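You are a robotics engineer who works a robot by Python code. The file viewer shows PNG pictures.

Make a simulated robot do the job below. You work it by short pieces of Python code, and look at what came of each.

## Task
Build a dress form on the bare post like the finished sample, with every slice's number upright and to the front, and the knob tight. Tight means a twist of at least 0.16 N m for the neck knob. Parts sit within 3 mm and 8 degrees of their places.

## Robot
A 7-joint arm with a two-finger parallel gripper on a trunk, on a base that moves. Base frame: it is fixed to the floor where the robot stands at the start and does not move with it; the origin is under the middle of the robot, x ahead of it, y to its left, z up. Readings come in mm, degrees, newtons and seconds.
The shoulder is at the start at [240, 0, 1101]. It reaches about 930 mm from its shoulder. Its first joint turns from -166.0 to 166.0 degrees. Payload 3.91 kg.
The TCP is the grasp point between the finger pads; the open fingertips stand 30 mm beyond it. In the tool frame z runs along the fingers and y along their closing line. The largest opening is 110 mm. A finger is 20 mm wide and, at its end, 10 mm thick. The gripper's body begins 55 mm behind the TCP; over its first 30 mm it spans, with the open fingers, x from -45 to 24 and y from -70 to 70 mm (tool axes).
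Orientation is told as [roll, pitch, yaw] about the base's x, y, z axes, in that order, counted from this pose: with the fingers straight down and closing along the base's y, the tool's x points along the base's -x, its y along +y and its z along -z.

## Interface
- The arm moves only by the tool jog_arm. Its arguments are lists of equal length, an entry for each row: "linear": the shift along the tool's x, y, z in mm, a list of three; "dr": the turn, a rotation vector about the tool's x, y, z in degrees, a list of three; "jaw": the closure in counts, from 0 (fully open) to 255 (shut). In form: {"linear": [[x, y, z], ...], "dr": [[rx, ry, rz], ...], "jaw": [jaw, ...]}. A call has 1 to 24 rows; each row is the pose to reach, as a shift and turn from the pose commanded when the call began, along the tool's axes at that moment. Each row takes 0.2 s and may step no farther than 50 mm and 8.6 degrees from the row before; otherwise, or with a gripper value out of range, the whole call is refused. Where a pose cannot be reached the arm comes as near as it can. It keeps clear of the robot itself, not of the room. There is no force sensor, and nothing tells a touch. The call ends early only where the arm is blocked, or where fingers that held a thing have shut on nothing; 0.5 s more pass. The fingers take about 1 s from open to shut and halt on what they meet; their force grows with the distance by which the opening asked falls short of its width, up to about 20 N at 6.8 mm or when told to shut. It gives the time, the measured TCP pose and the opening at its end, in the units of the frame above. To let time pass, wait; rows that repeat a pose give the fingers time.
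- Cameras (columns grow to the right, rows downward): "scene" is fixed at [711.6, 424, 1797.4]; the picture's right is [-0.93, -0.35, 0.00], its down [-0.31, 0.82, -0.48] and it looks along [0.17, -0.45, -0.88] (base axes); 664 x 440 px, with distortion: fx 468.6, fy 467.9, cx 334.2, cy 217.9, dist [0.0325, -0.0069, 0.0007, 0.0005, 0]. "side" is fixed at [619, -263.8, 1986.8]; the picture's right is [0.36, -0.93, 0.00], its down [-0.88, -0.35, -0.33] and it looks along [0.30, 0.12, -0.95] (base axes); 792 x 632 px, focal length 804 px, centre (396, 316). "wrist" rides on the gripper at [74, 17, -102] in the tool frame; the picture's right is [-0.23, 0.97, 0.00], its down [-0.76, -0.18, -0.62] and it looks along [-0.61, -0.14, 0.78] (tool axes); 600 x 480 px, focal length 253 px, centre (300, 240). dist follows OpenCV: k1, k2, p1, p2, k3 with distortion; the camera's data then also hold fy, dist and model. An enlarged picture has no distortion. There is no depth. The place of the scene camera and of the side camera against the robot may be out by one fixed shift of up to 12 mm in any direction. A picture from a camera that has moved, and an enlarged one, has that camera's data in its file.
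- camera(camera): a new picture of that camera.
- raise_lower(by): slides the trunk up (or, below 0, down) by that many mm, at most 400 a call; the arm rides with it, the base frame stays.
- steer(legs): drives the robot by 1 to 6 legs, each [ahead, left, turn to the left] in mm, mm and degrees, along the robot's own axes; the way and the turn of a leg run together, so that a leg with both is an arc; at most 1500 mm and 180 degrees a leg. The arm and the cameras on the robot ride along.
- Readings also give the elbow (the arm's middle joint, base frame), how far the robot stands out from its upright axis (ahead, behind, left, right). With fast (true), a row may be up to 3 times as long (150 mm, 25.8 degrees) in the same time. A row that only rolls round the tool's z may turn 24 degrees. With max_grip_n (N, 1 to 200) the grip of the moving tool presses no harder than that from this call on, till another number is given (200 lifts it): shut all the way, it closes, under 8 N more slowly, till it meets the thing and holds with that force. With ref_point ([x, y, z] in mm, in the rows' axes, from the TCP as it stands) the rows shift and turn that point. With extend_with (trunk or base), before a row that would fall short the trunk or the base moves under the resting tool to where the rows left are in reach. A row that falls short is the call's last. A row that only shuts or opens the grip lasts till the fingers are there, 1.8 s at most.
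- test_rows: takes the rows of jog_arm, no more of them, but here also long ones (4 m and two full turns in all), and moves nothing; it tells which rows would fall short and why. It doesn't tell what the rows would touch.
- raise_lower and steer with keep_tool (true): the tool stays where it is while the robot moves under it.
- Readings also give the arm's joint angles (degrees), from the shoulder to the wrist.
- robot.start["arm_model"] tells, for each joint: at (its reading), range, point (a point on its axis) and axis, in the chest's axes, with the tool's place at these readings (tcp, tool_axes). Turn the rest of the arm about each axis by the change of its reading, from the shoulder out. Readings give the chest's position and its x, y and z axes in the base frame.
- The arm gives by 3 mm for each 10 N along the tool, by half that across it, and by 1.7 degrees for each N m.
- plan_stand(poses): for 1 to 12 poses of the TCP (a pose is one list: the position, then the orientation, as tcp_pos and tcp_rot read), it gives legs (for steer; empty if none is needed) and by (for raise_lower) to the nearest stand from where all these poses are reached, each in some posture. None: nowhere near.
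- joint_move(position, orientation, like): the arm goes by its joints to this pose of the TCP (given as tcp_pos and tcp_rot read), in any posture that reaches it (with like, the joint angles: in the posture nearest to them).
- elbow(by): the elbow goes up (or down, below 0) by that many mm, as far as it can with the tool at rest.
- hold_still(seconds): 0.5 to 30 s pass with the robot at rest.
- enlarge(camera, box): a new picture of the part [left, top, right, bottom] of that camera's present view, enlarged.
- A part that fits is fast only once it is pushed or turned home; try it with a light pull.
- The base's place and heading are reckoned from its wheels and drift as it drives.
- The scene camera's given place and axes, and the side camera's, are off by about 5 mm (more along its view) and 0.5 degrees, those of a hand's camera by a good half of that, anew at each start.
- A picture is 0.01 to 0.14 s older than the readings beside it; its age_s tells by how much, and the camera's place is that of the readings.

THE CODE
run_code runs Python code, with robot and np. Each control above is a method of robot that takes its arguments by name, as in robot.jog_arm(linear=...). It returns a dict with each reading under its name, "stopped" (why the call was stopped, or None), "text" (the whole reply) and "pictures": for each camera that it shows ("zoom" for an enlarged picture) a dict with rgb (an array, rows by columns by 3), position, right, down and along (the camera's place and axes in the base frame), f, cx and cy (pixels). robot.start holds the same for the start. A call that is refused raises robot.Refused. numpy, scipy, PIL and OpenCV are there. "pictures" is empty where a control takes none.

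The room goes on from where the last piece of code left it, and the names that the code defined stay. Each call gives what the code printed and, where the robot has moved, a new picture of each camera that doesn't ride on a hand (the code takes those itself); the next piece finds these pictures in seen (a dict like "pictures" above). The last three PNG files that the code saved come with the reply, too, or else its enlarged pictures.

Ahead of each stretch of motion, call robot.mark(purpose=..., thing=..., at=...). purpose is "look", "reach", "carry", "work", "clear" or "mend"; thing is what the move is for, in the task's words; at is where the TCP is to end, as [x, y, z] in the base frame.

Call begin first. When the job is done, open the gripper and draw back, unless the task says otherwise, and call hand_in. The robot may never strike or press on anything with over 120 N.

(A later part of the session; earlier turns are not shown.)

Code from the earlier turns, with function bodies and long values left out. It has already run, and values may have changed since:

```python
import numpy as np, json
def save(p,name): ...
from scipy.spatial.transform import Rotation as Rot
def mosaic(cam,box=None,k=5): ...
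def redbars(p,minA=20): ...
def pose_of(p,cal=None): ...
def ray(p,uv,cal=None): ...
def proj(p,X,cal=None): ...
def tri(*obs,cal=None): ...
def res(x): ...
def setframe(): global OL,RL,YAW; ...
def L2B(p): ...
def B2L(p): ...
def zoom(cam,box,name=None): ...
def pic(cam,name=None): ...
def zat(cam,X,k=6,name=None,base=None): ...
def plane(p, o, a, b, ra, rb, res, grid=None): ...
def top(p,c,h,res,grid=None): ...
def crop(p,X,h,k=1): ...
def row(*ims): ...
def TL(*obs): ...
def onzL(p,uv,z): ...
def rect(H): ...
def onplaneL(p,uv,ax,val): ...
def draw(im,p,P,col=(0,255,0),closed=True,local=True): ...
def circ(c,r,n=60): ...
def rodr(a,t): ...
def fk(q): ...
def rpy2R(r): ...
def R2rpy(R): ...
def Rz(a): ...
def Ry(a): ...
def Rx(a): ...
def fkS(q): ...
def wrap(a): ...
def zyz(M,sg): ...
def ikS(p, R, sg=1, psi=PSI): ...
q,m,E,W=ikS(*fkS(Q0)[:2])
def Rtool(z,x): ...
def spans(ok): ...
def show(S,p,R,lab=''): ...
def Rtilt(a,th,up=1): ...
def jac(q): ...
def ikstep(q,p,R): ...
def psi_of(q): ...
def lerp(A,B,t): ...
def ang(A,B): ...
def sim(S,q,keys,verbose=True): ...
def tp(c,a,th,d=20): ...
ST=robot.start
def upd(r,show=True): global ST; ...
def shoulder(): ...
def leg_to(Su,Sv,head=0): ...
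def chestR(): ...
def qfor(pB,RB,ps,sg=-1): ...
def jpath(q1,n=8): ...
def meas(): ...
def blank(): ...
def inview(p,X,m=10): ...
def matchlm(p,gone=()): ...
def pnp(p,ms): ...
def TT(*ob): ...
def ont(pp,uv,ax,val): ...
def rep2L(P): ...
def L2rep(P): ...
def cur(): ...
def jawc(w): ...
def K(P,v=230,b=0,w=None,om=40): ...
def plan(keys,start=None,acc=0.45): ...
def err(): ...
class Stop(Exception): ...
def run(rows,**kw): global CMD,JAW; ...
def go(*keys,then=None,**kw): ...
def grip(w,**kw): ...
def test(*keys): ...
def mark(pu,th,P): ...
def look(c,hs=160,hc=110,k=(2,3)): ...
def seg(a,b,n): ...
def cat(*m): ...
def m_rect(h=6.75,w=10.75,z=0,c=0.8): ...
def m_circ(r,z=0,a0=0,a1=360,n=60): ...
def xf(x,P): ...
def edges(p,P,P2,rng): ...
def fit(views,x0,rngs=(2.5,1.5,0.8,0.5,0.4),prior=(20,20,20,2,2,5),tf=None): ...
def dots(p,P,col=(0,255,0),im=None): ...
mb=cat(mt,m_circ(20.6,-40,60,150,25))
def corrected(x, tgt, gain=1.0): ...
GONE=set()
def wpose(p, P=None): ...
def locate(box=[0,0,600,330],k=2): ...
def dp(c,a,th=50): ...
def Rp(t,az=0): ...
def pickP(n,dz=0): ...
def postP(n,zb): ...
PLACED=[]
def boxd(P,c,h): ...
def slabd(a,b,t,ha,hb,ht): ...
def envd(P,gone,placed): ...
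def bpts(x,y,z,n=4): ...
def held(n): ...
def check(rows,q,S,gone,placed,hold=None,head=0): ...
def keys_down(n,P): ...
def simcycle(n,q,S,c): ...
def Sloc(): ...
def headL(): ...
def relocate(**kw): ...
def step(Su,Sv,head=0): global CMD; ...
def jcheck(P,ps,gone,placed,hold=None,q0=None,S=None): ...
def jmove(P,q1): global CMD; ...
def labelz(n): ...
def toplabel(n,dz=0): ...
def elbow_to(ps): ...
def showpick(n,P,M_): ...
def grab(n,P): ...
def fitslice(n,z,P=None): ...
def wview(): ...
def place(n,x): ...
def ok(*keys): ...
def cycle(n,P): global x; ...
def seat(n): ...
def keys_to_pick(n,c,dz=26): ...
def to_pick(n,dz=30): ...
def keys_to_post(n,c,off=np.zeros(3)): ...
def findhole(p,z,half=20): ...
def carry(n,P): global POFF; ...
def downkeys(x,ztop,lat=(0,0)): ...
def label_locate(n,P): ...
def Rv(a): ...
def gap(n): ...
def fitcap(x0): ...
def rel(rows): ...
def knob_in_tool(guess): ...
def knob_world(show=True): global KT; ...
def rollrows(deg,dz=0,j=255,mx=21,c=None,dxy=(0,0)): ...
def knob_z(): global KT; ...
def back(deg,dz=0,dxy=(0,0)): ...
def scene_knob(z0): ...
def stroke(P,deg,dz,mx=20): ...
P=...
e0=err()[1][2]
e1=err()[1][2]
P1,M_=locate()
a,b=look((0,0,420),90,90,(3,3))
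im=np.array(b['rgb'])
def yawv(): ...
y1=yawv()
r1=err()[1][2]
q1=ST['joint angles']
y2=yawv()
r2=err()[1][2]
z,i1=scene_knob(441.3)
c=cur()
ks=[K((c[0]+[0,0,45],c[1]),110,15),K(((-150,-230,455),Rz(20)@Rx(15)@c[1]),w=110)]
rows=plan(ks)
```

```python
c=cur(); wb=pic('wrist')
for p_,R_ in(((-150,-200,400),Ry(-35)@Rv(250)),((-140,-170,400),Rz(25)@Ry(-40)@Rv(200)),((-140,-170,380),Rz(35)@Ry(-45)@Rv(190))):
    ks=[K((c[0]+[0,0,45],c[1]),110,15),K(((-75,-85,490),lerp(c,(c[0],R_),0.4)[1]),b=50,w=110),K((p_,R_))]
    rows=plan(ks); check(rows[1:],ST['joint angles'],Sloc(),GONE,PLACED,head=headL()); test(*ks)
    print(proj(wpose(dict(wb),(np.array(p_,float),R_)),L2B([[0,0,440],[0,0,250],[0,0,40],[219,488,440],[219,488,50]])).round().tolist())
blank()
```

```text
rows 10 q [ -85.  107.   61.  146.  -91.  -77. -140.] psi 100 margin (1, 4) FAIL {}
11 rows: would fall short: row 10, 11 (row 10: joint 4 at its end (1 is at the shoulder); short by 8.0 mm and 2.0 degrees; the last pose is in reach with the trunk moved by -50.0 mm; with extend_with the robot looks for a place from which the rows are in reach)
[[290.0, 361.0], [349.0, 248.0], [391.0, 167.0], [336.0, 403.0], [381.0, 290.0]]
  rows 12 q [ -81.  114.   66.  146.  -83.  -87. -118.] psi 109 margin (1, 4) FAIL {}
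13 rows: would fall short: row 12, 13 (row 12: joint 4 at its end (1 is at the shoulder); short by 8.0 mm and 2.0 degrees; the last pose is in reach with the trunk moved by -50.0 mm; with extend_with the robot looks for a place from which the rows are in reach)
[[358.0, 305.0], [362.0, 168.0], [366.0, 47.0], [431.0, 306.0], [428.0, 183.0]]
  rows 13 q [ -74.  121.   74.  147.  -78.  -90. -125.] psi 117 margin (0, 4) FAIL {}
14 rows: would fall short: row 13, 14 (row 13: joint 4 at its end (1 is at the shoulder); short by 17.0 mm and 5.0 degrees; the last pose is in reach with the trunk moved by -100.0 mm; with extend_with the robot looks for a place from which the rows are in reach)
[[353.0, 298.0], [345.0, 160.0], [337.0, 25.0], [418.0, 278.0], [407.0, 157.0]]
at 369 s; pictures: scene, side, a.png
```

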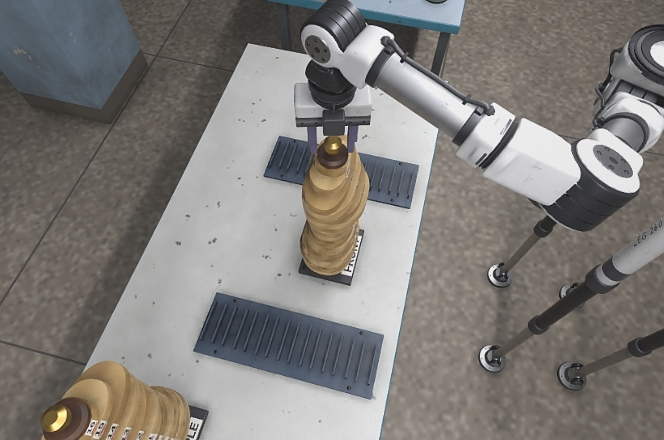

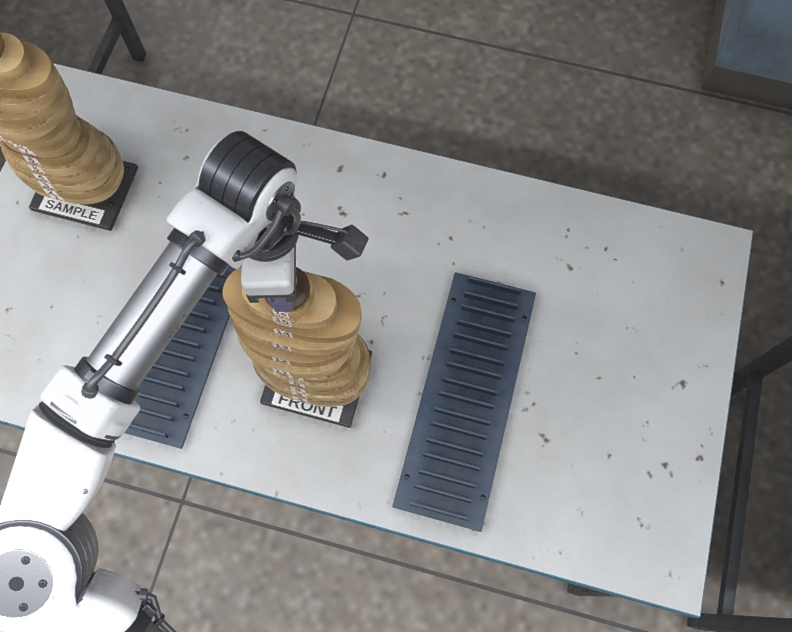

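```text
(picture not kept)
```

```python
p_,R_=(-100,-195,425),Rz(22)@Ry(-42)@Rv(208)
ks=[K((c[0]+[0,0,45],c[1]),110,15),K(((-55,-95,492),lerp(c,(c[0],R_),0.4)[1]),b=50,w=110),K((p_,R_))]
rows=plan(ks); check(rows[1:],ST['joint angles'],Sloc(),GONE,PLACED,head=headL())
F=np.vstack([bpts((-10,10),(25*s,70*s),(-50,30),4) for s in(1,-1)])
print([round(float(min(boxd(Q[0]+F@Q[1].T,[0,0,426],[15,15,16]).min(),boxd(Q[0]+F@Q[1].T,[0,0,403],[27,27,8]).min()))) for Q,_ in rows])
ok(*ks); go(*ks)
a,b=look((0,0,425),230,170,(1.1,1.5))
m=m_circ(7.9,0,n=48); xk=fit([(a,m),(b,m)],[0,0,441.4,0,0,0],(1.2,0.7,0.5),(5,5,5,.01,.01,.01))
m=m_circ(21.85,0,110,300,40); mb=m_circ(21.85,0,20,190,40); xc=fit([(a,m),(b,mb)],[0.3,-0.2,410.3,0,0,0],(1.2,0.7,0.5),(5,5,5,.01,.01,.01))
save(row(a,b),'a.png')
M_=wpose(mosaic('wrist',[220,0,520,330],4)); save(np.rot90(M_['rgb'],2),'b.png')
```

```text
rows 12 q [ -76.  117.   66.  143.  -82.  -85. -125.] psi 112 margin (4, 4)  {}
[6, 9, 22, 24, 38, 60, 81, 95, 107, 121, 134, 141, 143]
n 13 t 372.3 cmd [-100. -195.  425.] err [-1.1  -0.02 -1.33] [-0.22 -0.13  0.07] w 110.1 q [ -73.  110.   65.  143.  -80.  -92. -124.] psi 104 Sz 434
fit [ -0.07  -0.1  441.28  -0.    -0.    -0.  ] inl 0.96 med 0.060
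fit [  0.33  -0.38 410.11  -0.    -0.    -0.  ] inl 0.96 med 0.057
at 372 s; pictures: scene, side, a.png, b.png
```

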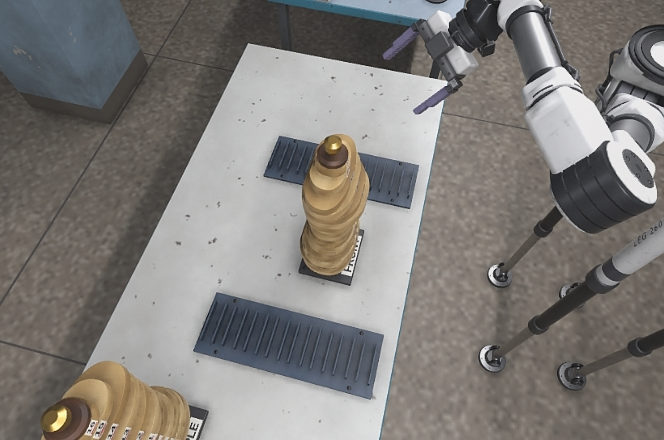

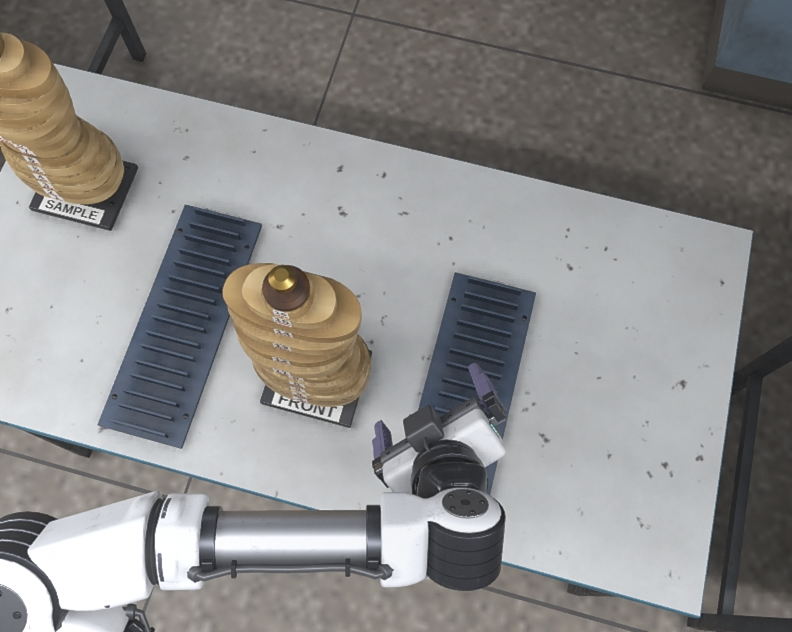

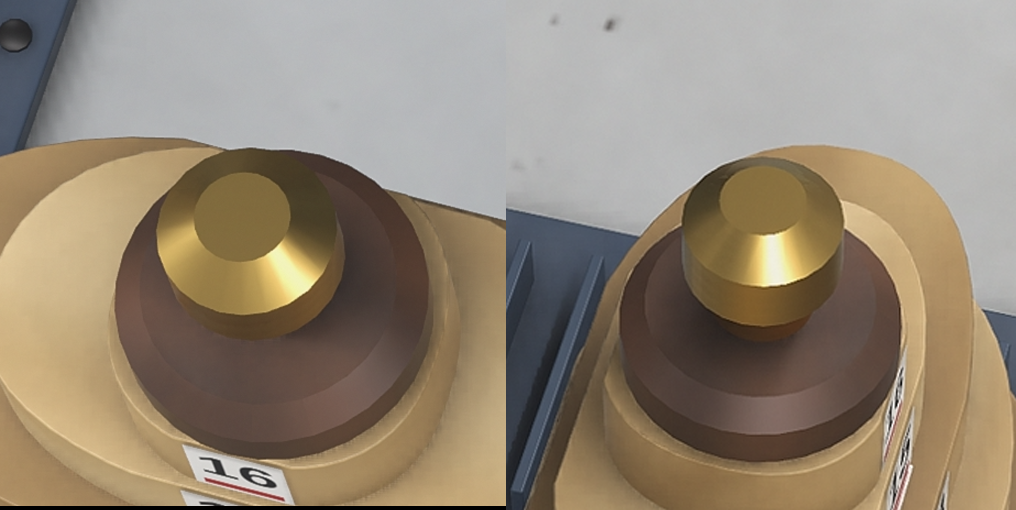

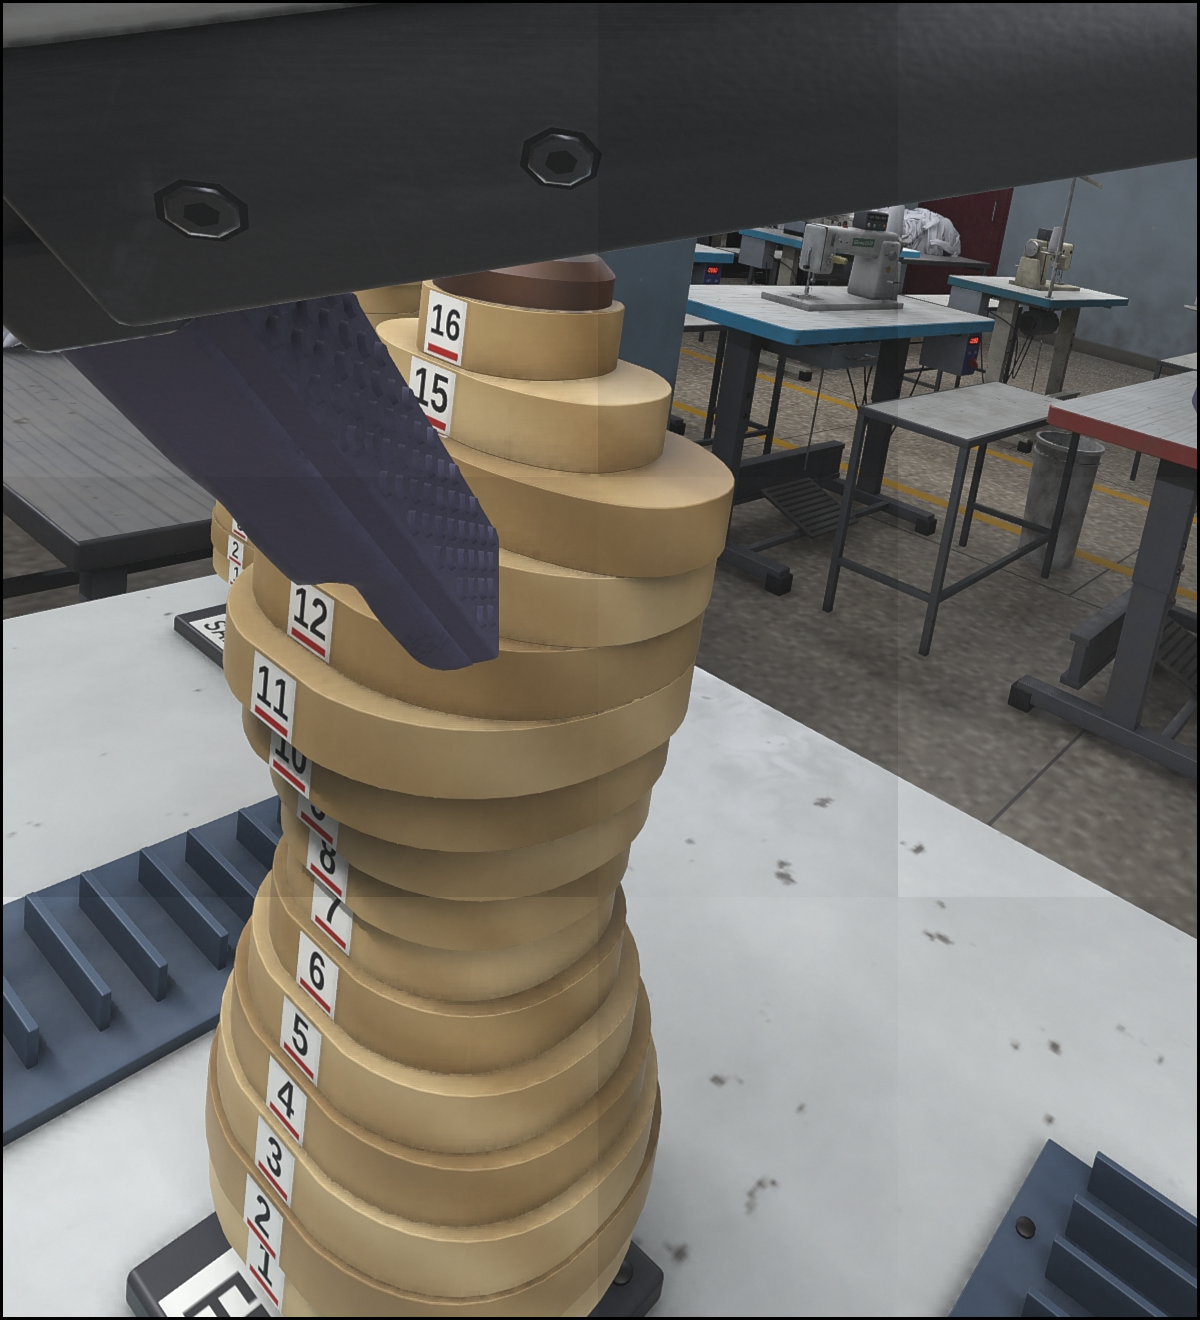

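```python
X=L2B([219,488.2,420]); b=crop(zat('scene',X),X,170,2)
m=m_circ(7.9,0,n=48); xs1=fit([(b,m)],[219.0,488.2,441,0,0,0],(1.2,0.7,0.5),(.01,2,5,.01,.01,.01))
m2=m_circ(21.85,0,150,270,40); xs2=fit([(b,m2)],[219.0,xs1[1],411,0,0,0],(1.2,0.7,0.5),(.01,.01,5,.01,.01,.01))
print('sample knob/cap',xs1[2],xs2[2],'mine',xk[2],xc[2])
q=zat('scene',L2B([180,488,350])); print(redbars(q)[:5])
X=L2B([-30,0,250]); a=zat('side',X,3.6)
save(row(dots(b,xf(xs2,m2[0]),im=dots(b,xf(xs1,m[0]))),a),'a.png')
```

```text
fit [219.   487.96 440.83   0.    -0.     0.  ] inl 0.98 med 0.065
fit [219.   487.96 410.91  -0.    -0.    -0.  ] inl 0.93 med 0.042
sample knob/cap 440.8315990024067 410.90568605770073 mine 441.2754274097922 410.1068453628342
[[211.65 366.08 370.  ]
 [260.64 377.63 381.  ]
 [265.68 378.72 152.  ]
 [330.86 395.24 332.  ]
 [412.   408.66 231.  ]]
at 372 s; pictures: a.png
```

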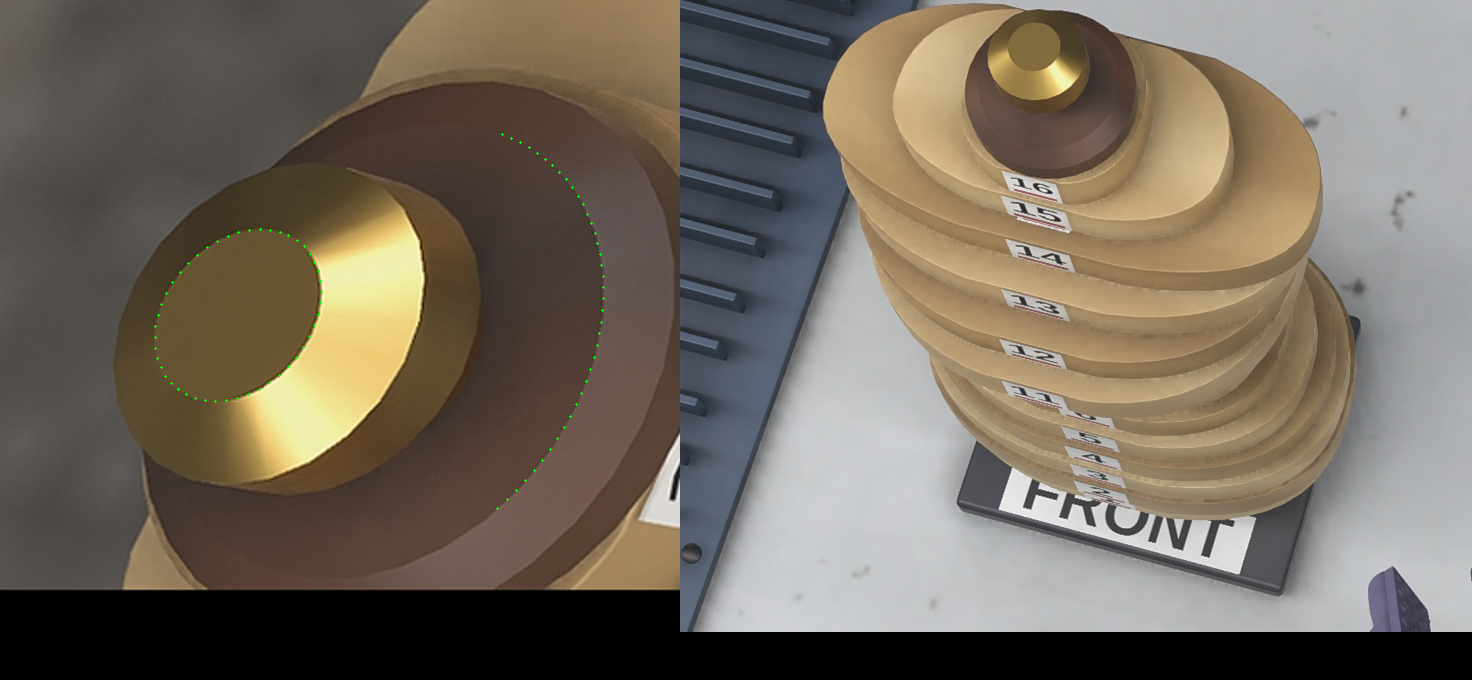

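Request:
hand_in()

```text
Handed in.
```

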